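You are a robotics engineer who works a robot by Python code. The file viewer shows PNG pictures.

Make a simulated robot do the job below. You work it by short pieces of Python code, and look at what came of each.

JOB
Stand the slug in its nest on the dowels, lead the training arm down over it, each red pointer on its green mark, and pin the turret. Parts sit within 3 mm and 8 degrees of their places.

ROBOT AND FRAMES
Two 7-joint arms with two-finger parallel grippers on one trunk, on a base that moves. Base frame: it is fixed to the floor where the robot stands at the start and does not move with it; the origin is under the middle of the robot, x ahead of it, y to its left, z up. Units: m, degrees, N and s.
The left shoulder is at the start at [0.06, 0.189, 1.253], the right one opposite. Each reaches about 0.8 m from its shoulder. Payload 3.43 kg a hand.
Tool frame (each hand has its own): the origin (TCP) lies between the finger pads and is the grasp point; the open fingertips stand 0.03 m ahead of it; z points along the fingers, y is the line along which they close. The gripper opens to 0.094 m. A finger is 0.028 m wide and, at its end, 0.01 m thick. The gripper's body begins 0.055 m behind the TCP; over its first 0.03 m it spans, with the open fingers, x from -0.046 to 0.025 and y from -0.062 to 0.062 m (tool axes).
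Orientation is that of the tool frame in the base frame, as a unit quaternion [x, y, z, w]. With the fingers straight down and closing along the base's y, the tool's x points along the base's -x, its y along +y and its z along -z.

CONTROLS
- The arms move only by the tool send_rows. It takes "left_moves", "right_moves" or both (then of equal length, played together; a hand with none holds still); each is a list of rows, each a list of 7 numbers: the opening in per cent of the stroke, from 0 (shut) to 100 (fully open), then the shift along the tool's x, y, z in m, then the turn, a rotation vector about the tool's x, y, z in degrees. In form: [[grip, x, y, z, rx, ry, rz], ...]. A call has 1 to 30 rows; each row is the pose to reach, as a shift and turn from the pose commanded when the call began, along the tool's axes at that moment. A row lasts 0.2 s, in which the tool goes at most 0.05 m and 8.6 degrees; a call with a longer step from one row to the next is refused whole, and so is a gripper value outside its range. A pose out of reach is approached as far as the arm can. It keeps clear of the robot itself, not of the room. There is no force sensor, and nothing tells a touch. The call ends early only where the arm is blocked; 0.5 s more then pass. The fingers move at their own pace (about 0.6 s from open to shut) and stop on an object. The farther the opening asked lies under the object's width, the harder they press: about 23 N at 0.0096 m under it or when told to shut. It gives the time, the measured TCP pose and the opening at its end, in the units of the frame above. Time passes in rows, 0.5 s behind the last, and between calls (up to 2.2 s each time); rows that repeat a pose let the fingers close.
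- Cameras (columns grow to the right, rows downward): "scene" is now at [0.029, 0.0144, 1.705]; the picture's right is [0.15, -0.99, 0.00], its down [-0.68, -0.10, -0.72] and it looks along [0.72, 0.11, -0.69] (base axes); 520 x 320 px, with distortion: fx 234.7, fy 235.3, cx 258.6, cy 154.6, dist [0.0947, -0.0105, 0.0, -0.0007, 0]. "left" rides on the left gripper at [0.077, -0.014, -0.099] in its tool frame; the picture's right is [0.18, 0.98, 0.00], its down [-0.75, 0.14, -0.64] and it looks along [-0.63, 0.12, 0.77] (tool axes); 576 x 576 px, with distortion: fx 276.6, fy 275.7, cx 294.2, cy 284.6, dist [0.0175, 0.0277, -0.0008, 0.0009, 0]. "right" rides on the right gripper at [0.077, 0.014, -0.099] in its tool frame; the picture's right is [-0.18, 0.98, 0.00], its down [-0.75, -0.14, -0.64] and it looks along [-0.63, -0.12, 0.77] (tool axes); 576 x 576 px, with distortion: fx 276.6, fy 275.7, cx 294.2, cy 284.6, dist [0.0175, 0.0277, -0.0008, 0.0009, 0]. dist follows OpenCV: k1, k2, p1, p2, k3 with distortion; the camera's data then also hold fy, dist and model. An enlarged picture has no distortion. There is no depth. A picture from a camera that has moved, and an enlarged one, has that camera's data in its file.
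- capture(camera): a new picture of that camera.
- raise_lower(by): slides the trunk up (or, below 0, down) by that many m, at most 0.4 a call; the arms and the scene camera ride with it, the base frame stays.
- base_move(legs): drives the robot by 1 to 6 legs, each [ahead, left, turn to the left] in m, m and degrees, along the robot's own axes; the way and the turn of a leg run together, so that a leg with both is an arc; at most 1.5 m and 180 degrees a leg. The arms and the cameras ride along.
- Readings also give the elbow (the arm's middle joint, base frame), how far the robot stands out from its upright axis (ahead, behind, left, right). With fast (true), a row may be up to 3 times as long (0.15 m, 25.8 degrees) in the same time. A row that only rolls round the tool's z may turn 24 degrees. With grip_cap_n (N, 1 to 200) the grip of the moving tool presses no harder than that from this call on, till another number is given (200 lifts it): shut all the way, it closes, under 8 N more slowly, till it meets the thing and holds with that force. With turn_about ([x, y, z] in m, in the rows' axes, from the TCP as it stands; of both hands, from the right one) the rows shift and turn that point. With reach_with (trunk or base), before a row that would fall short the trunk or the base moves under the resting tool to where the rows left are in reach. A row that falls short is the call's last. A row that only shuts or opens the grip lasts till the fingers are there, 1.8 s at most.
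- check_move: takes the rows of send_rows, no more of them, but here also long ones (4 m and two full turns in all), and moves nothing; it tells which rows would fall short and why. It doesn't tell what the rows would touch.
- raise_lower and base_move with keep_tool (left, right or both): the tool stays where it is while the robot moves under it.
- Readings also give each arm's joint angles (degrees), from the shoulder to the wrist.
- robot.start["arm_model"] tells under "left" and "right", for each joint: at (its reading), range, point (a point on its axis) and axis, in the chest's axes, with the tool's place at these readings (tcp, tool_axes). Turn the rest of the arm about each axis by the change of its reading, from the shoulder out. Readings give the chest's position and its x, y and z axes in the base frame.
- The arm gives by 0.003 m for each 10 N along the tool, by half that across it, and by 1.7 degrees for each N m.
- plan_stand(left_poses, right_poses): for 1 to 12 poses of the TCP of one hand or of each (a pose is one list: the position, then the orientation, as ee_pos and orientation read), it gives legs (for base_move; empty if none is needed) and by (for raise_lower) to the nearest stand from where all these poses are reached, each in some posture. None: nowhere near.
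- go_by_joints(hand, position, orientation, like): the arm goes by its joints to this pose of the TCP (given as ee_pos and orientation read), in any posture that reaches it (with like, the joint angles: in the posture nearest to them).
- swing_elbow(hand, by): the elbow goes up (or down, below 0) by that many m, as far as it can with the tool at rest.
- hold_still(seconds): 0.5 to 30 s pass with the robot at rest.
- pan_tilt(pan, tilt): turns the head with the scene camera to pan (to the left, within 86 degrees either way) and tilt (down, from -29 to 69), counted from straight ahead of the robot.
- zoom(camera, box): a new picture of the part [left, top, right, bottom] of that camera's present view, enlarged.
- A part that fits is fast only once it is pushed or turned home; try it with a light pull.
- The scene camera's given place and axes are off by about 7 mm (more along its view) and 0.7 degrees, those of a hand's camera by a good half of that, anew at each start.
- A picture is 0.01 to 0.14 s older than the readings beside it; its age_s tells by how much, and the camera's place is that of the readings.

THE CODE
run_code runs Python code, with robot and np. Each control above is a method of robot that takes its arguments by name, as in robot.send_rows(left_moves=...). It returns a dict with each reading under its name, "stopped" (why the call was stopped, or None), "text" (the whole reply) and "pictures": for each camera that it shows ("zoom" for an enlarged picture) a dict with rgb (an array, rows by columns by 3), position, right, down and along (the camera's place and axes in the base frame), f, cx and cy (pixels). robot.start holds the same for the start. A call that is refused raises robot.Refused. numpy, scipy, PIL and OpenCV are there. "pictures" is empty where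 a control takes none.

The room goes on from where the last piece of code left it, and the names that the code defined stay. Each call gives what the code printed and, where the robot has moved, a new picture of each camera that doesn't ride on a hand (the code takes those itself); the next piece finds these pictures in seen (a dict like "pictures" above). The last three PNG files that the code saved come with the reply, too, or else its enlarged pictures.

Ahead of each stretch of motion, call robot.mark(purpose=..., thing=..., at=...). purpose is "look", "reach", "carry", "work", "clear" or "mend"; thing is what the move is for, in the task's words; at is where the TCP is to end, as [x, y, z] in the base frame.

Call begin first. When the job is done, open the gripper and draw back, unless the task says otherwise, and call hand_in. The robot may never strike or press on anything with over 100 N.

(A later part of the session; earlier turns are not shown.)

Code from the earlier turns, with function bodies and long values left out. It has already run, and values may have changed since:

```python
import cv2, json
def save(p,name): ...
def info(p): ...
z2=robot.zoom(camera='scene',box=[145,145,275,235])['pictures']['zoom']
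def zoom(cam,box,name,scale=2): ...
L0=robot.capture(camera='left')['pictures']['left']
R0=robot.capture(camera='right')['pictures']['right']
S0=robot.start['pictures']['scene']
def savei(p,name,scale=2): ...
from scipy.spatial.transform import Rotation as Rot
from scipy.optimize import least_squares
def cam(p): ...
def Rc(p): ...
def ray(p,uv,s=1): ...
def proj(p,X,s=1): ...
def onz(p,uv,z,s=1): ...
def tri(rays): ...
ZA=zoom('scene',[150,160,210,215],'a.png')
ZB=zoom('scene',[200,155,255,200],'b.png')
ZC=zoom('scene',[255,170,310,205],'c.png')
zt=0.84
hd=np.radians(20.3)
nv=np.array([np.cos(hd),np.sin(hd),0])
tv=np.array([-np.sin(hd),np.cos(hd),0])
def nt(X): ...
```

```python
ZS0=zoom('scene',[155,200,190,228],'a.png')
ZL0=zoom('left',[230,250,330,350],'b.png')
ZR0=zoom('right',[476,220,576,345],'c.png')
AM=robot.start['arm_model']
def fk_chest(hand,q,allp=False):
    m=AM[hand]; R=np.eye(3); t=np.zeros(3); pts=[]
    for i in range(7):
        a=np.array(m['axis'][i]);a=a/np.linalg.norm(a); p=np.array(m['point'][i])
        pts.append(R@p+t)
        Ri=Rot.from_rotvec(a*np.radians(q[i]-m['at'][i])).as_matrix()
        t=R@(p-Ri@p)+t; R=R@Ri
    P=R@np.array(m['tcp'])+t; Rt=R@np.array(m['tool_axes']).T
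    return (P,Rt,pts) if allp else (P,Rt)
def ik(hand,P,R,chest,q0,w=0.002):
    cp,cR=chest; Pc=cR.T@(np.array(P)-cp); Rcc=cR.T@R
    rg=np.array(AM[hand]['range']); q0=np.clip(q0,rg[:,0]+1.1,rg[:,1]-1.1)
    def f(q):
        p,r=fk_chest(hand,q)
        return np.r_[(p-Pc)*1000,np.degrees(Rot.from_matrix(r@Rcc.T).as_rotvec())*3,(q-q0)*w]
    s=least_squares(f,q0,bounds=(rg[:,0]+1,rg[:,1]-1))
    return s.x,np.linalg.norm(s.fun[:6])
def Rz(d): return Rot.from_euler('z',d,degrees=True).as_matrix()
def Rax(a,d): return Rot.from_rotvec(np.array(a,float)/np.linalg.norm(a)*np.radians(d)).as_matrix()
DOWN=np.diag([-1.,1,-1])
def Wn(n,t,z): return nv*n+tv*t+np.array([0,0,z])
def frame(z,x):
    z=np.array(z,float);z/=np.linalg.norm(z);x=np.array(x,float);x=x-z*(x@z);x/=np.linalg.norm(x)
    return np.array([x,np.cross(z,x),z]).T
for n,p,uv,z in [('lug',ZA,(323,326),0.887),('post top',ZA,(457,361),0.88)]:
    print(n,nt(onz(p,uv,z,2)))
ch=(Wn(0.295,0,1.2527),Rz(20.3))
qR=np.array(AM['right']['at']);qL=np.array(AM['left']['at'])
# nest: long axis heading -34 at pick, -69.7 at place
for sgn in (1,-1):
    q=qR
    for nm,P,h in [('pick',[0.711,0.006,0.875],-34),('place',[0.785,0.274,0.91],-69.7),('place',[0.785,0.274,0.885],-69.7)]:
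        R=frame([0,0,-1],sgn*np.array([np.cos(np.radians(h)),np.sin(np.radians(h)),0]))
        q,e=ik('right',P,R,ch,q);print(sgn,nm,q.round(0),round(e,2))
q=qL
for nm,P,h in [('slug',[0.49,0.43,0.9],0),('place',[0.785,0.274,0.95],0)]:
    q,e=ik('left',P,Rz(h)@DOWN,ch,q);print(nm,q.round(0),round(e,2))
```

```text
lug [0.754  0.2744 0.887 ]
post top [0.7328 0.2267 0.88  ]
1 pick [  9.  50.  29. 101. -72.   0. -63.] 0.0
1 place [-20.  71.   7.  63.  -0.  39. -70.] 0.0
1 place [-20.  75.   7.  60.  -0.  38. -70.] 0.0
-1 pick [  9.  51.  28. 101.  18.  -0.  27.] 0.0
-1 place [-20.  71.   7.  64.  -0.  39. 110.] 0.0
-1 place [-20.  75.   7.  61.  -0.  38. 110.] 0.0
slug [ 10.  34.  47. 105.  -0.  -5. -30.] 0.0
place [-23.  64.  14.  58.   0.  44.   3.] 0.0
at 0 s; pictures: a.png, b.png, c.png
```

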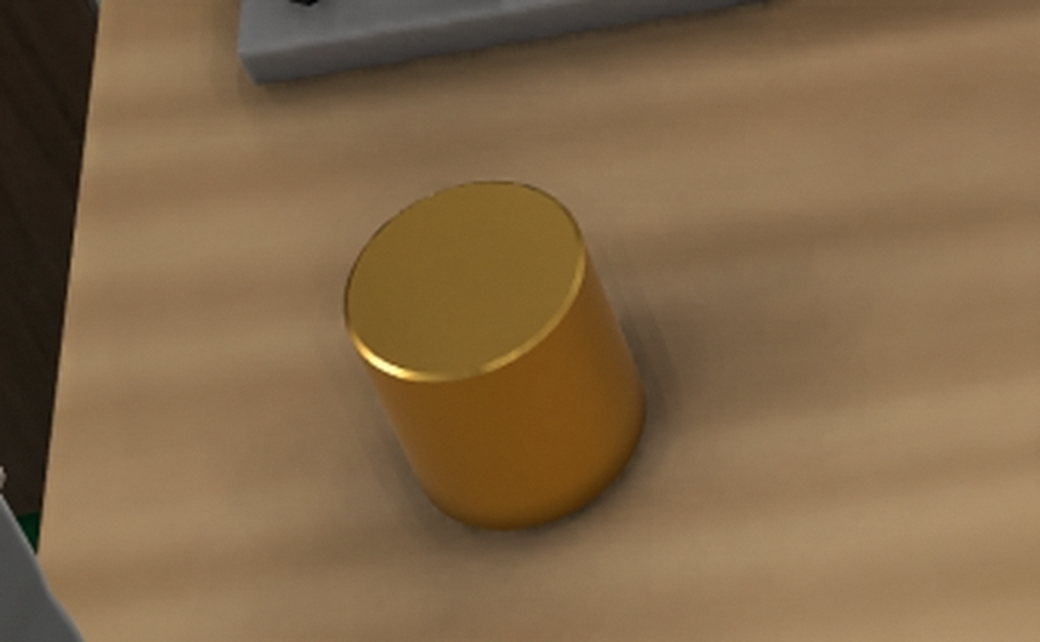

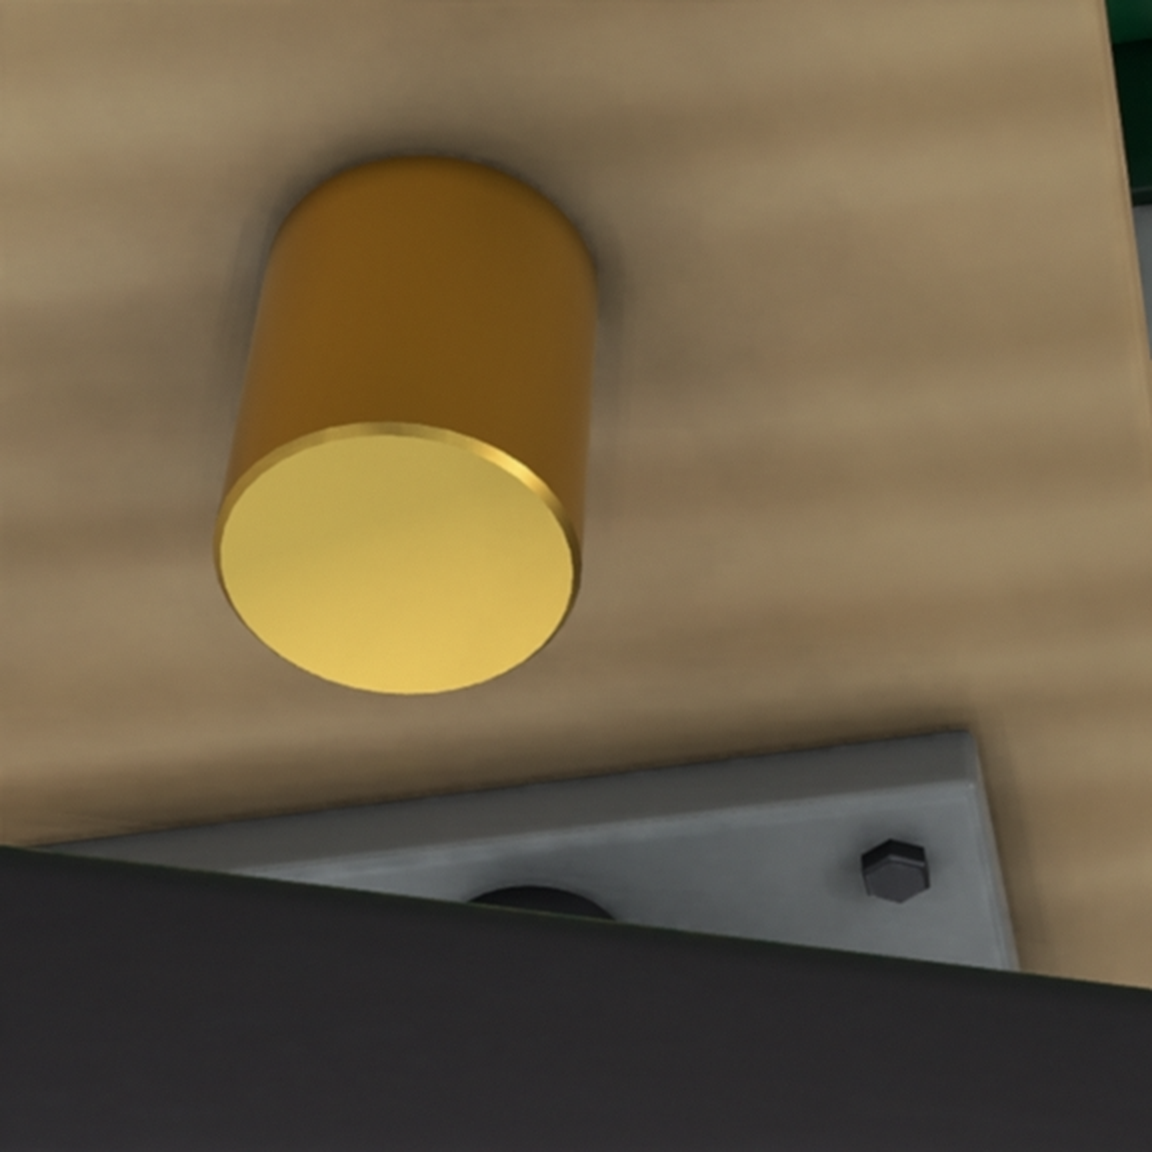

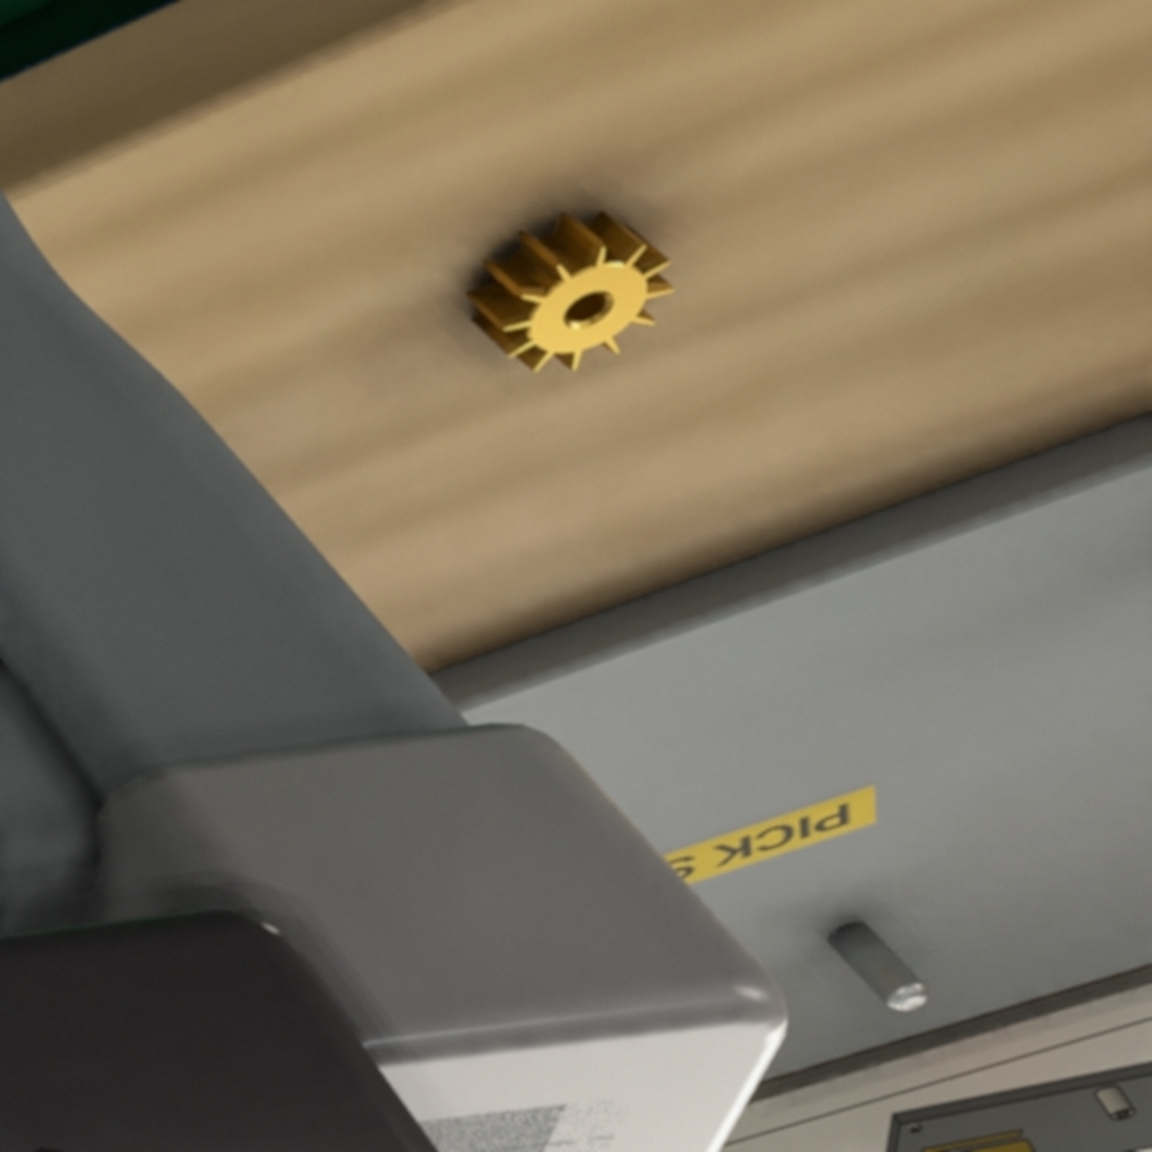

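```python
robot.mark(purpose='reach',thing='nest',at=[0.626,0.077,1.15])
r=robot.base_move(legs=[[0.292,0.055,20.5]])
print(r['text']); last=r
```

```text
time_s: 2.5
left_ee_pos: [0.4266, 0.6242, 1.0531]
left_orientation: [-0.177, 0.984, 0.0, -0.002]
left_gripper_width: 0.0941
left_joint angles: [42.9, 21.0, 27.2, 103.4, 0.0, 28.6, -42.9]
left_elbow: [0.3558, 0.4798, 1.4795]
right_ee_pos: [0.6249, 0.0809, 1.1494]
right_orientation: [-0.177, 0.984, -0.002, -0.001]
right_gripper_width: 0.0941
right_joint angles: [-9.5, -0.3, 16.0, 128.7, -0.1, 35.7, 9.6]
right_elbow: [0.463, -0.0123, 1.5568]
trunk travel left (down, up): [-0.825, 0.165]
robot x, y, heading: [0.2746, 0.1055, 20.3]
stands out: [0.379, 0.248, 0.495, 0.263]
chest position: [0.2767, 0.1065, 1.2521]
chest axes: [[0.9372, 0.3488, -0.002], [-0.3488, 0.9372, -0.0011], [0.0014, 0.0017, 1.0]]
head pan, tilt: [8.4, 43.5]
at 2 s; pictures: scene
```

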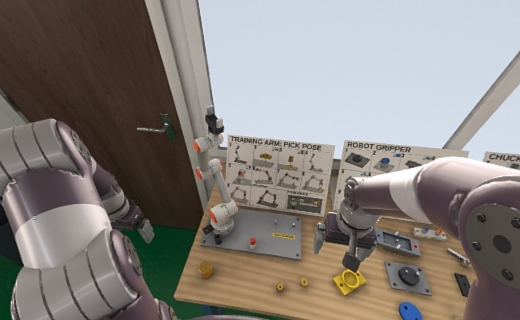

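```python
S1=seen['scene']; print(info(S1))
YA=zoom('scene',[190,103,232,155],'a.png'); YB=zoom('scene',[180,135,245,190],'b.png'); YC=zoom('scene',[192,196,262,252],'c.png')
```

```text
{'position': [0.298, 0.1295, 1.705], 'right': [0.4821, -0.8761, 0.0008], 'down': [-0.6038, -0.333, -0.7242], 'along': [0.6348, 0.3487, -0.6895], 'f': 234.7, 'cx': 258.6, 'cy': 154.6, 'fy': 235.3, 'dist': [0.0947, -0.0105, 0.0, -0.0007, 0.0], 'model': 'radial', 'age_s': 0.047}
at 2 s; pictures: a.png, b.png, c.png
```

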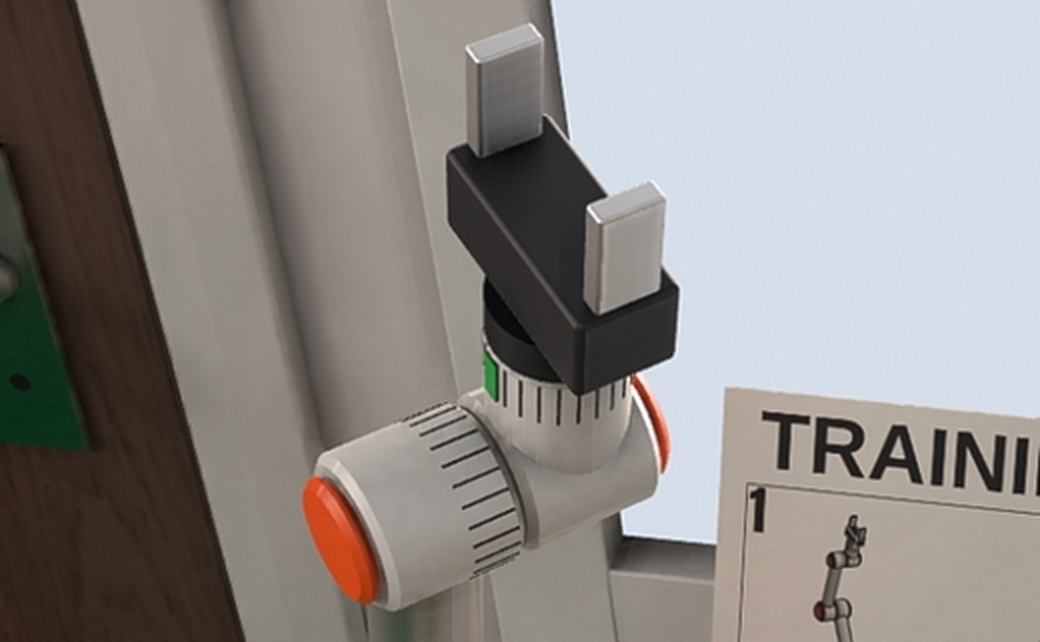

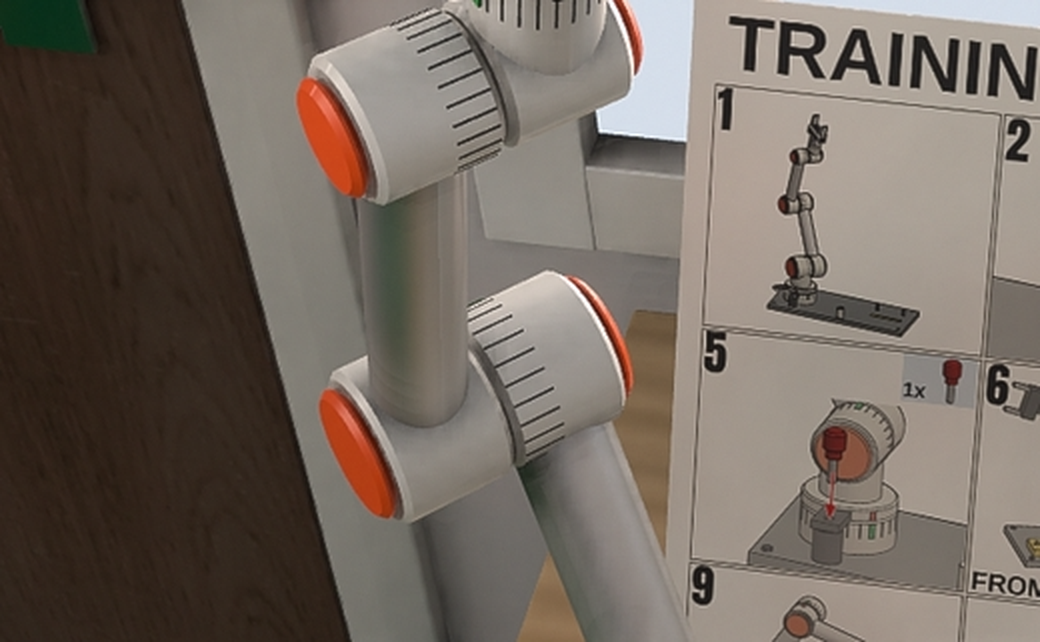

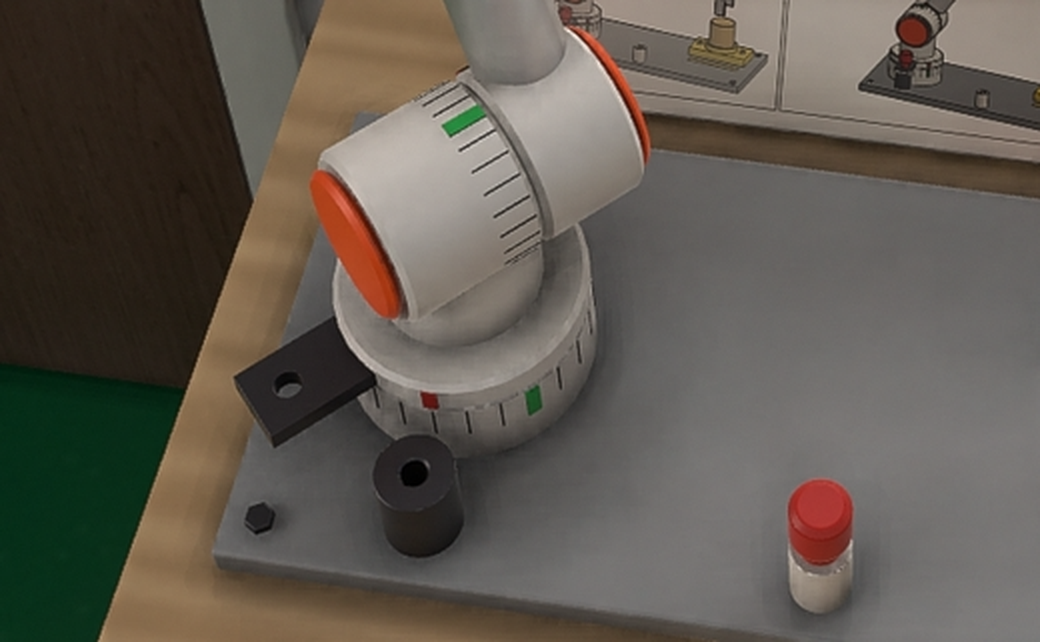

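```python
YD=zoom('scene',[245,212,310,262],'a.png'); YE=zoom('scene',[322,262,378,300],'b.png'); YF=zoom('scene',[185,240,235,283],'c.png')
```

```text
at 2 s; pictures: a.png, b.png, c.png
```

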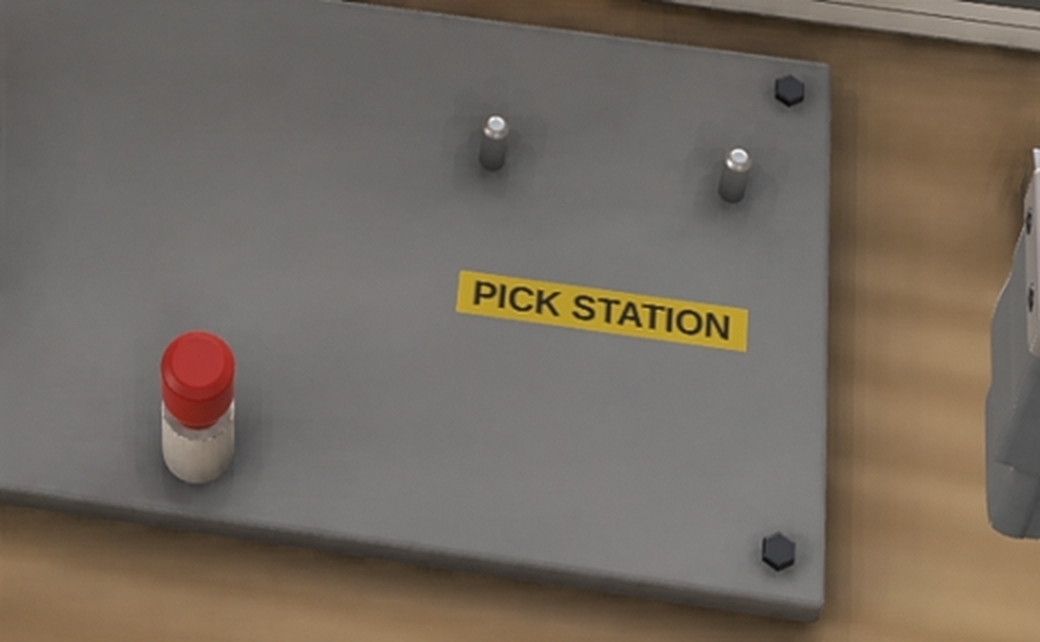

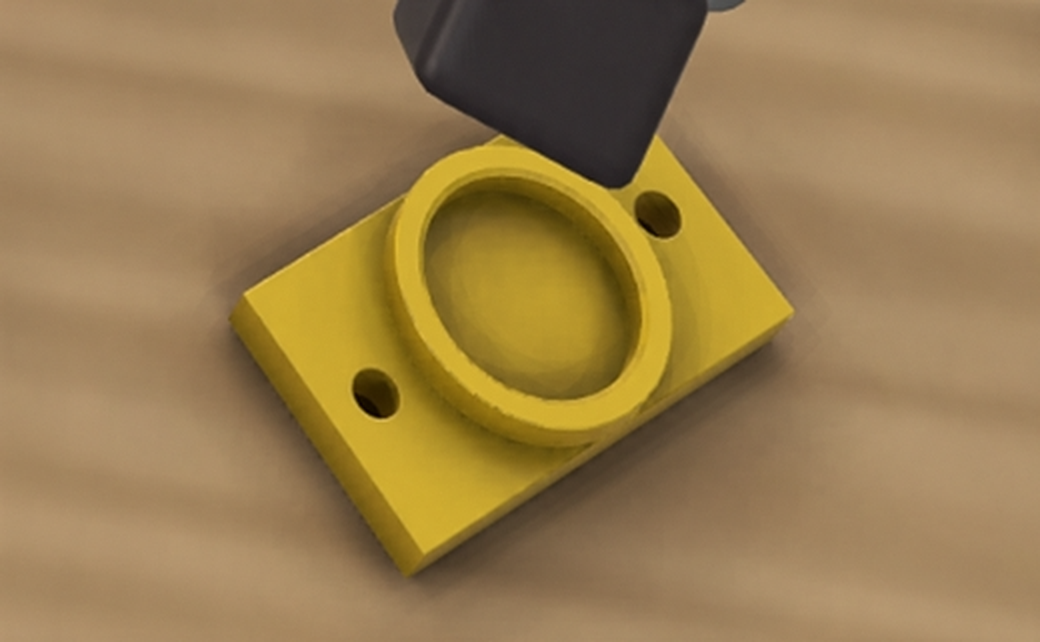

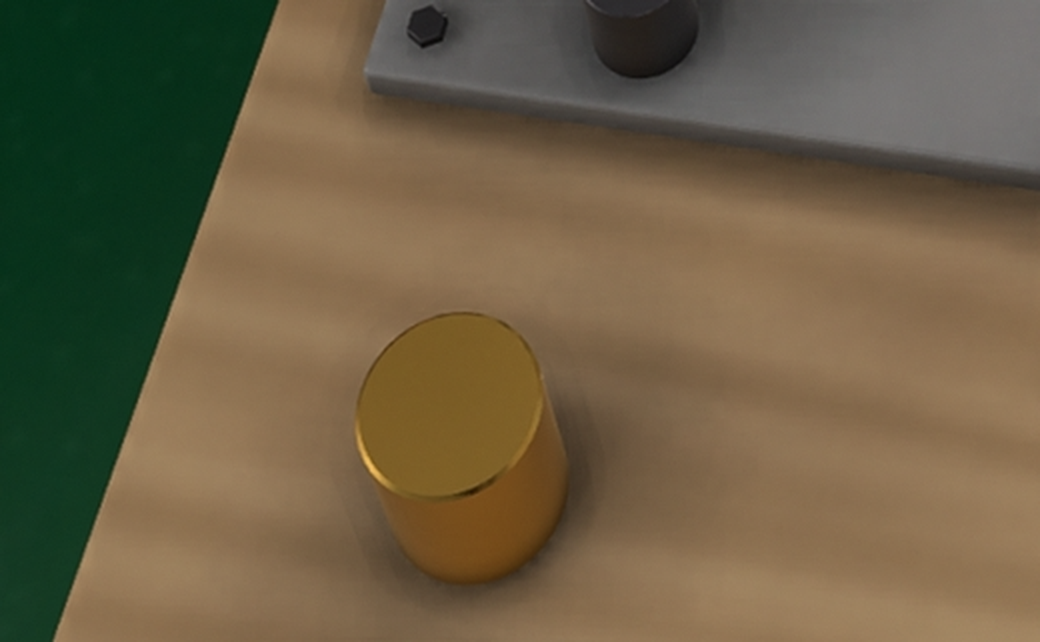

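```python
L1=robot.capture(camera='left')['pictures']['left']; R1=robot.capture(camera='right')['pictures']['right']
savei(L1,'a.png'); savei(R1,'b.png'); YG=zoom('scene',[222,130,338,218],'c.png')
```

```text
at 2 s; pictures: a.png, b.png, c.png
```

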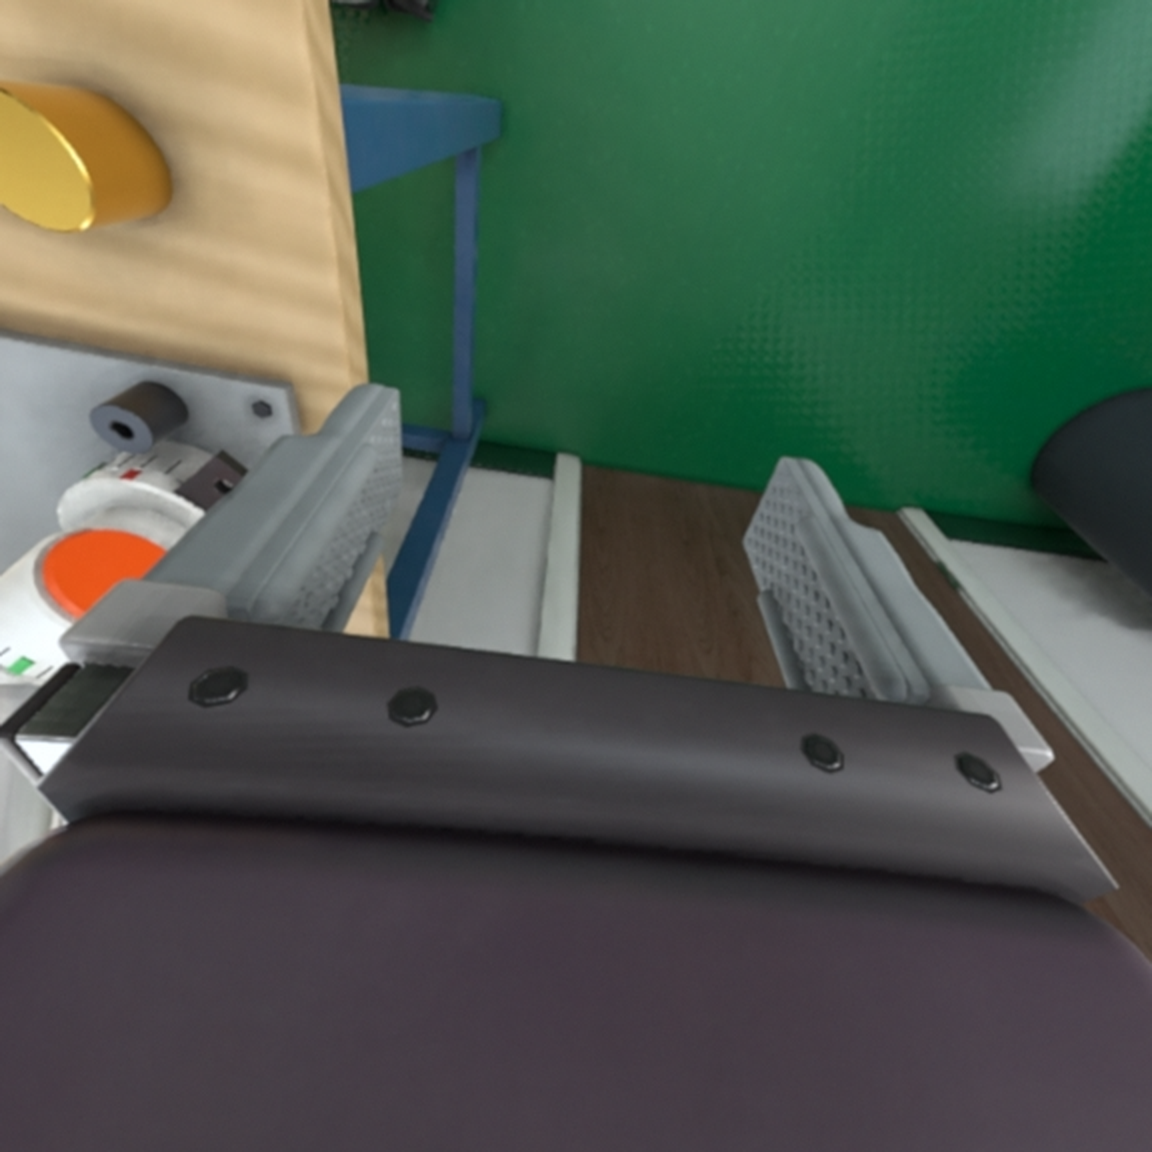

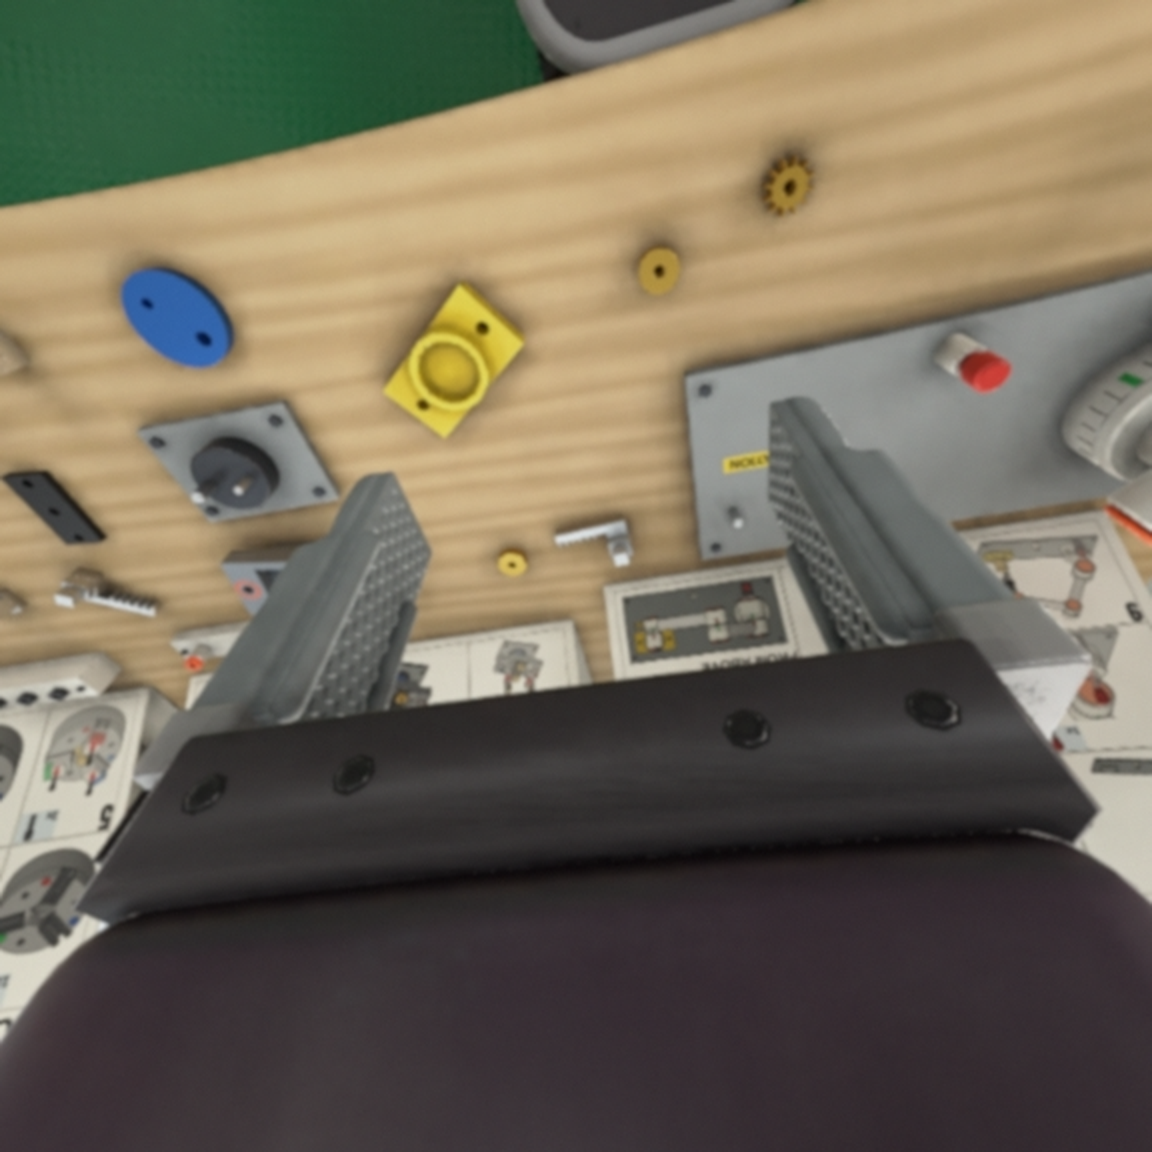

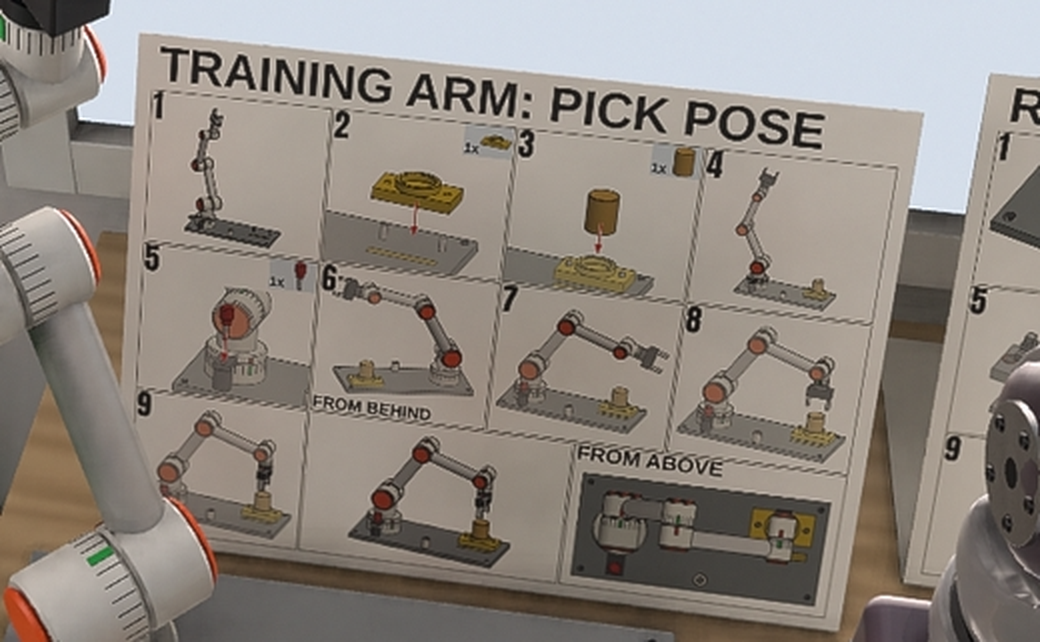

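```python
RA=zoom('right',[180,132,276,228],'a.png'); RB=zoom('right',[310,180,410,280],'b.png'); RC=zoom('right',[456,140,576,260],'c.png')
print(info(RA),info(RB),info(RC))
```

```text
{'position': [0.5474, 0.068, 1.2498], 'right': [-0.1709, 0.9853, -0.0021], 'down': [0.7571, 0.1327, 0.6396], 'along': [0.6305, 0.1077, -0.7686], 'f': 1666.4, 'cx': 685.3, 'cy': 915.0, 'age_s': 0.03} {'position': [0.5474, 0.068, 1.2498], 'right': [-0.1709, 0.9853, -0.0021], 'down': [0.7571, 0.1327, 0.6396], 'along': [0.6305, 0.1077, -0.7686], 'f': 1594.3, 'cx': -89.5, 'cy': 602.1, 'age_s': 0.03} {'position': [0.5474, 0.068, 1.2498], 'right': [-0.1709, 0.9853, -0.0021], 'down': [0.7571, 0.1327, 0.6396], 'along': [0.6305, 0.1077, -0.7686], 'f': 1344.8, 'cx': -752.3, 'cy': 689.7, 'age_s': 0.03}
at 2 s; pictures: a.png, b.png, c.png
```

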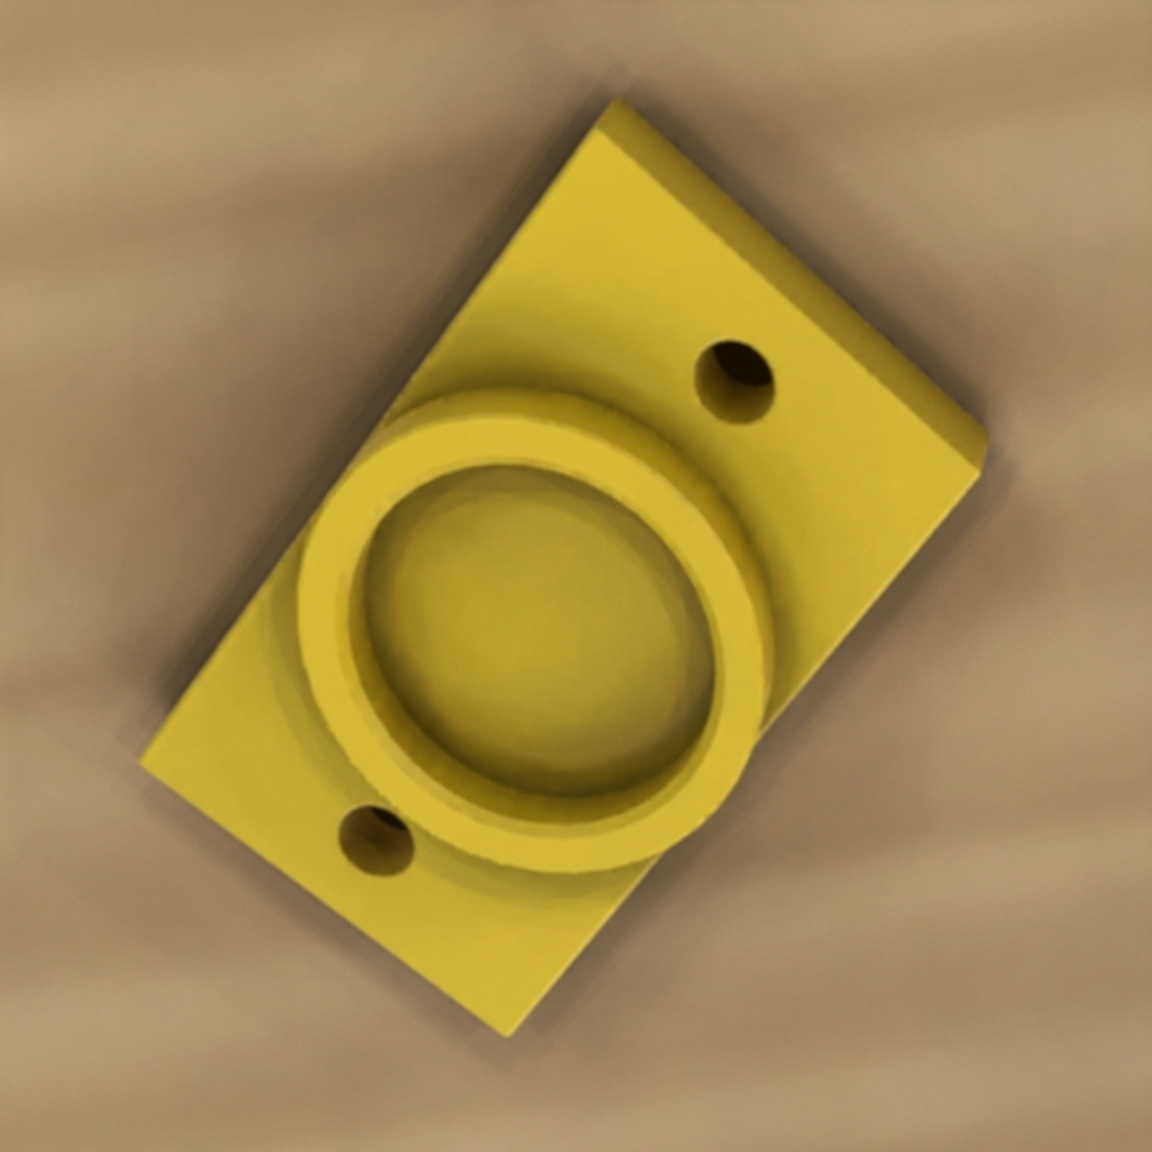

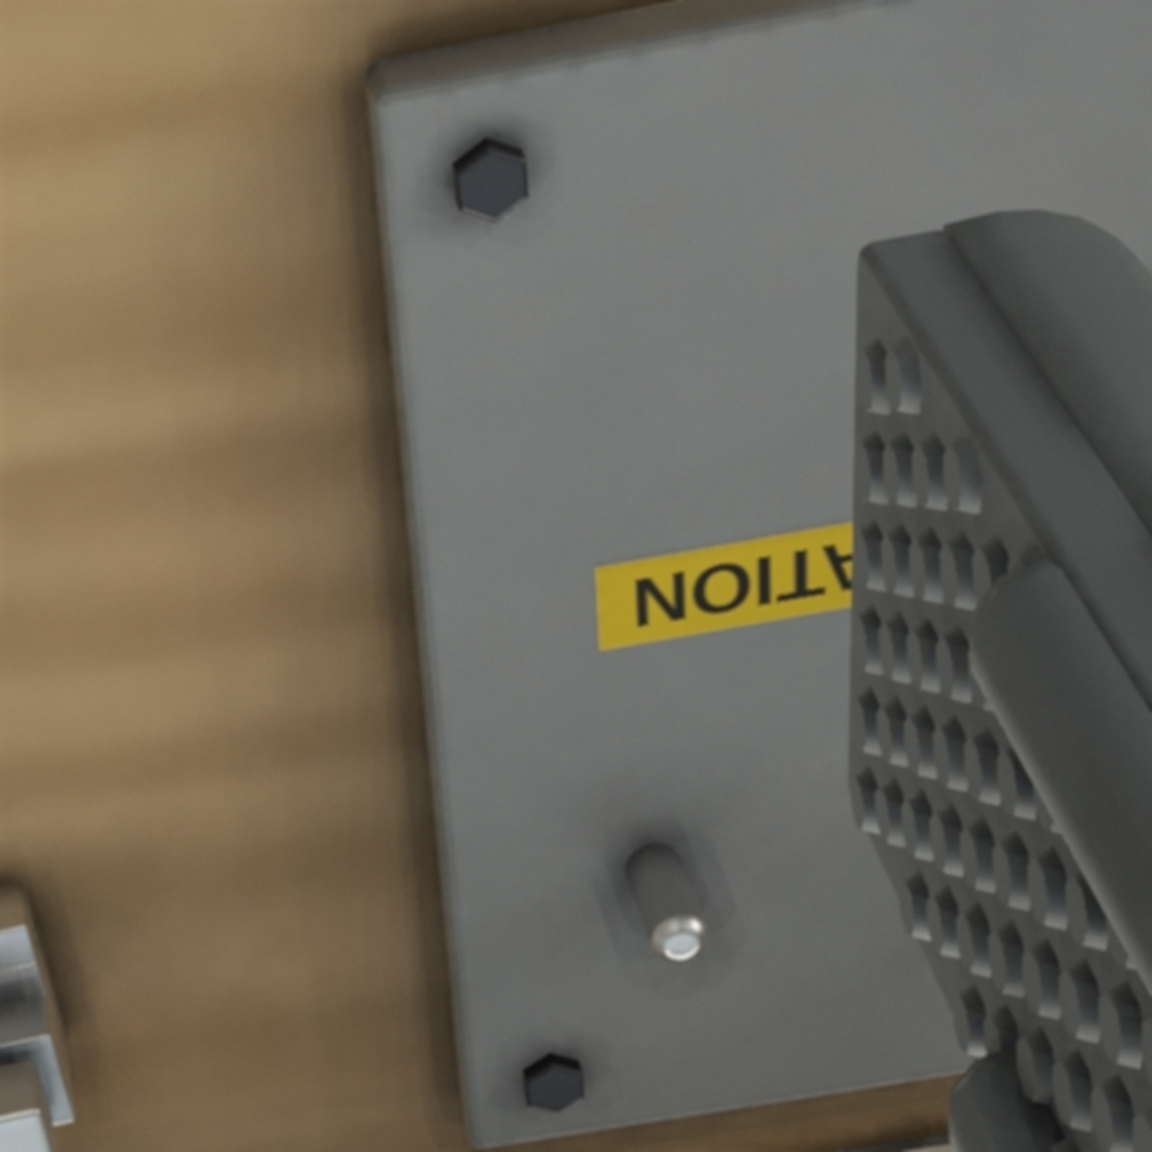

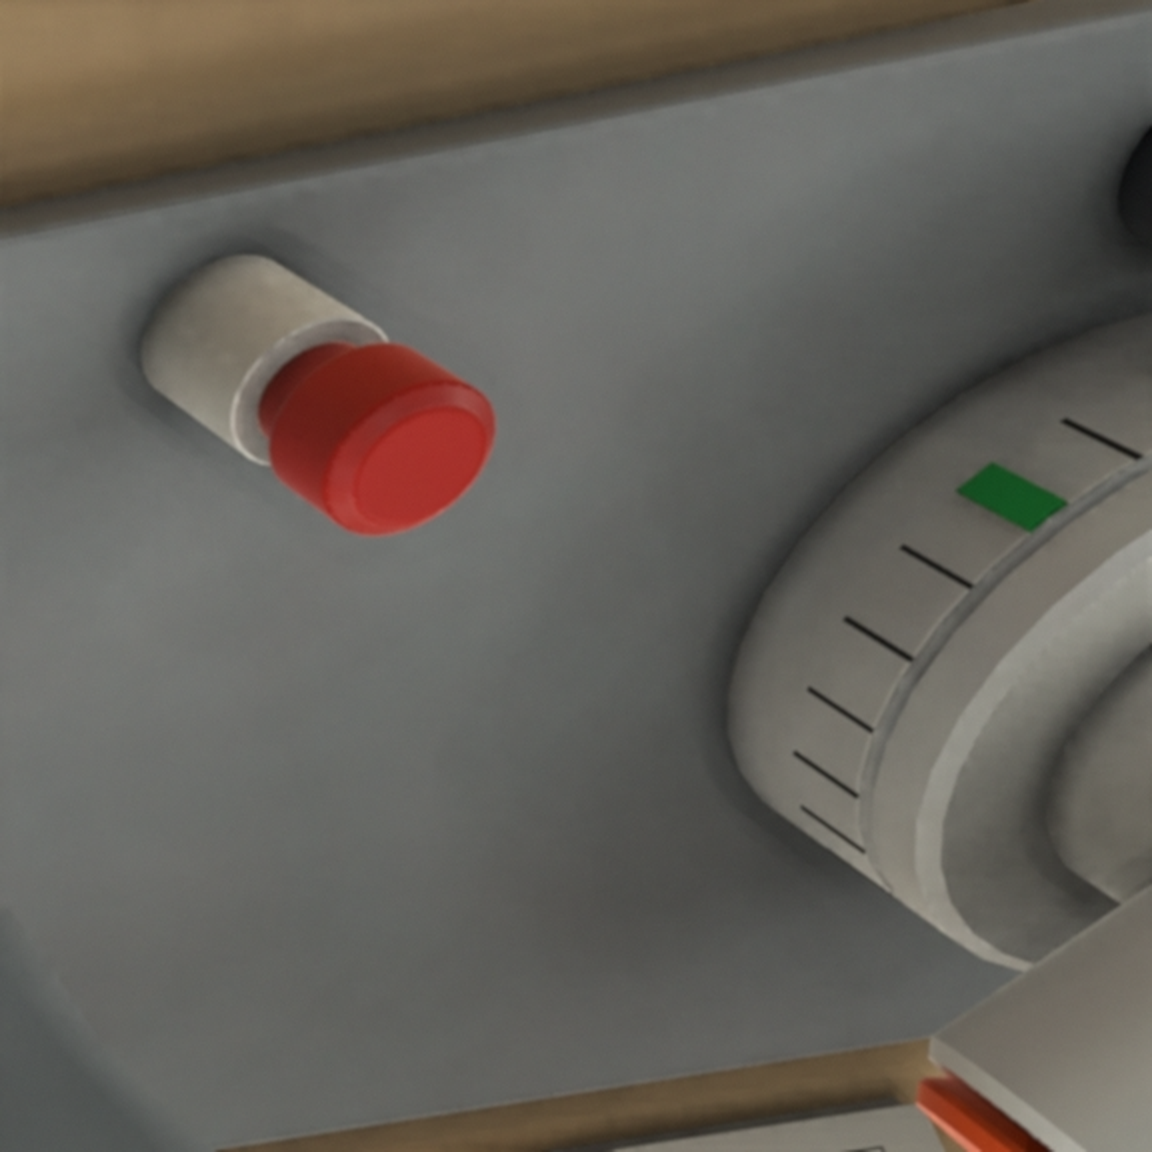

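```python
RD=zoom('right',[312,62,412,162],'a.png'); LA=zoom('left',[30,170,150,290],'b.png'); LB=zoom('left',[0,30,100,130],'c.png')
YH=zoom('scene',[265,265,320,300],'d.png')
```

```text
at 2 s; pictures: b.png, c.png, d.png
```

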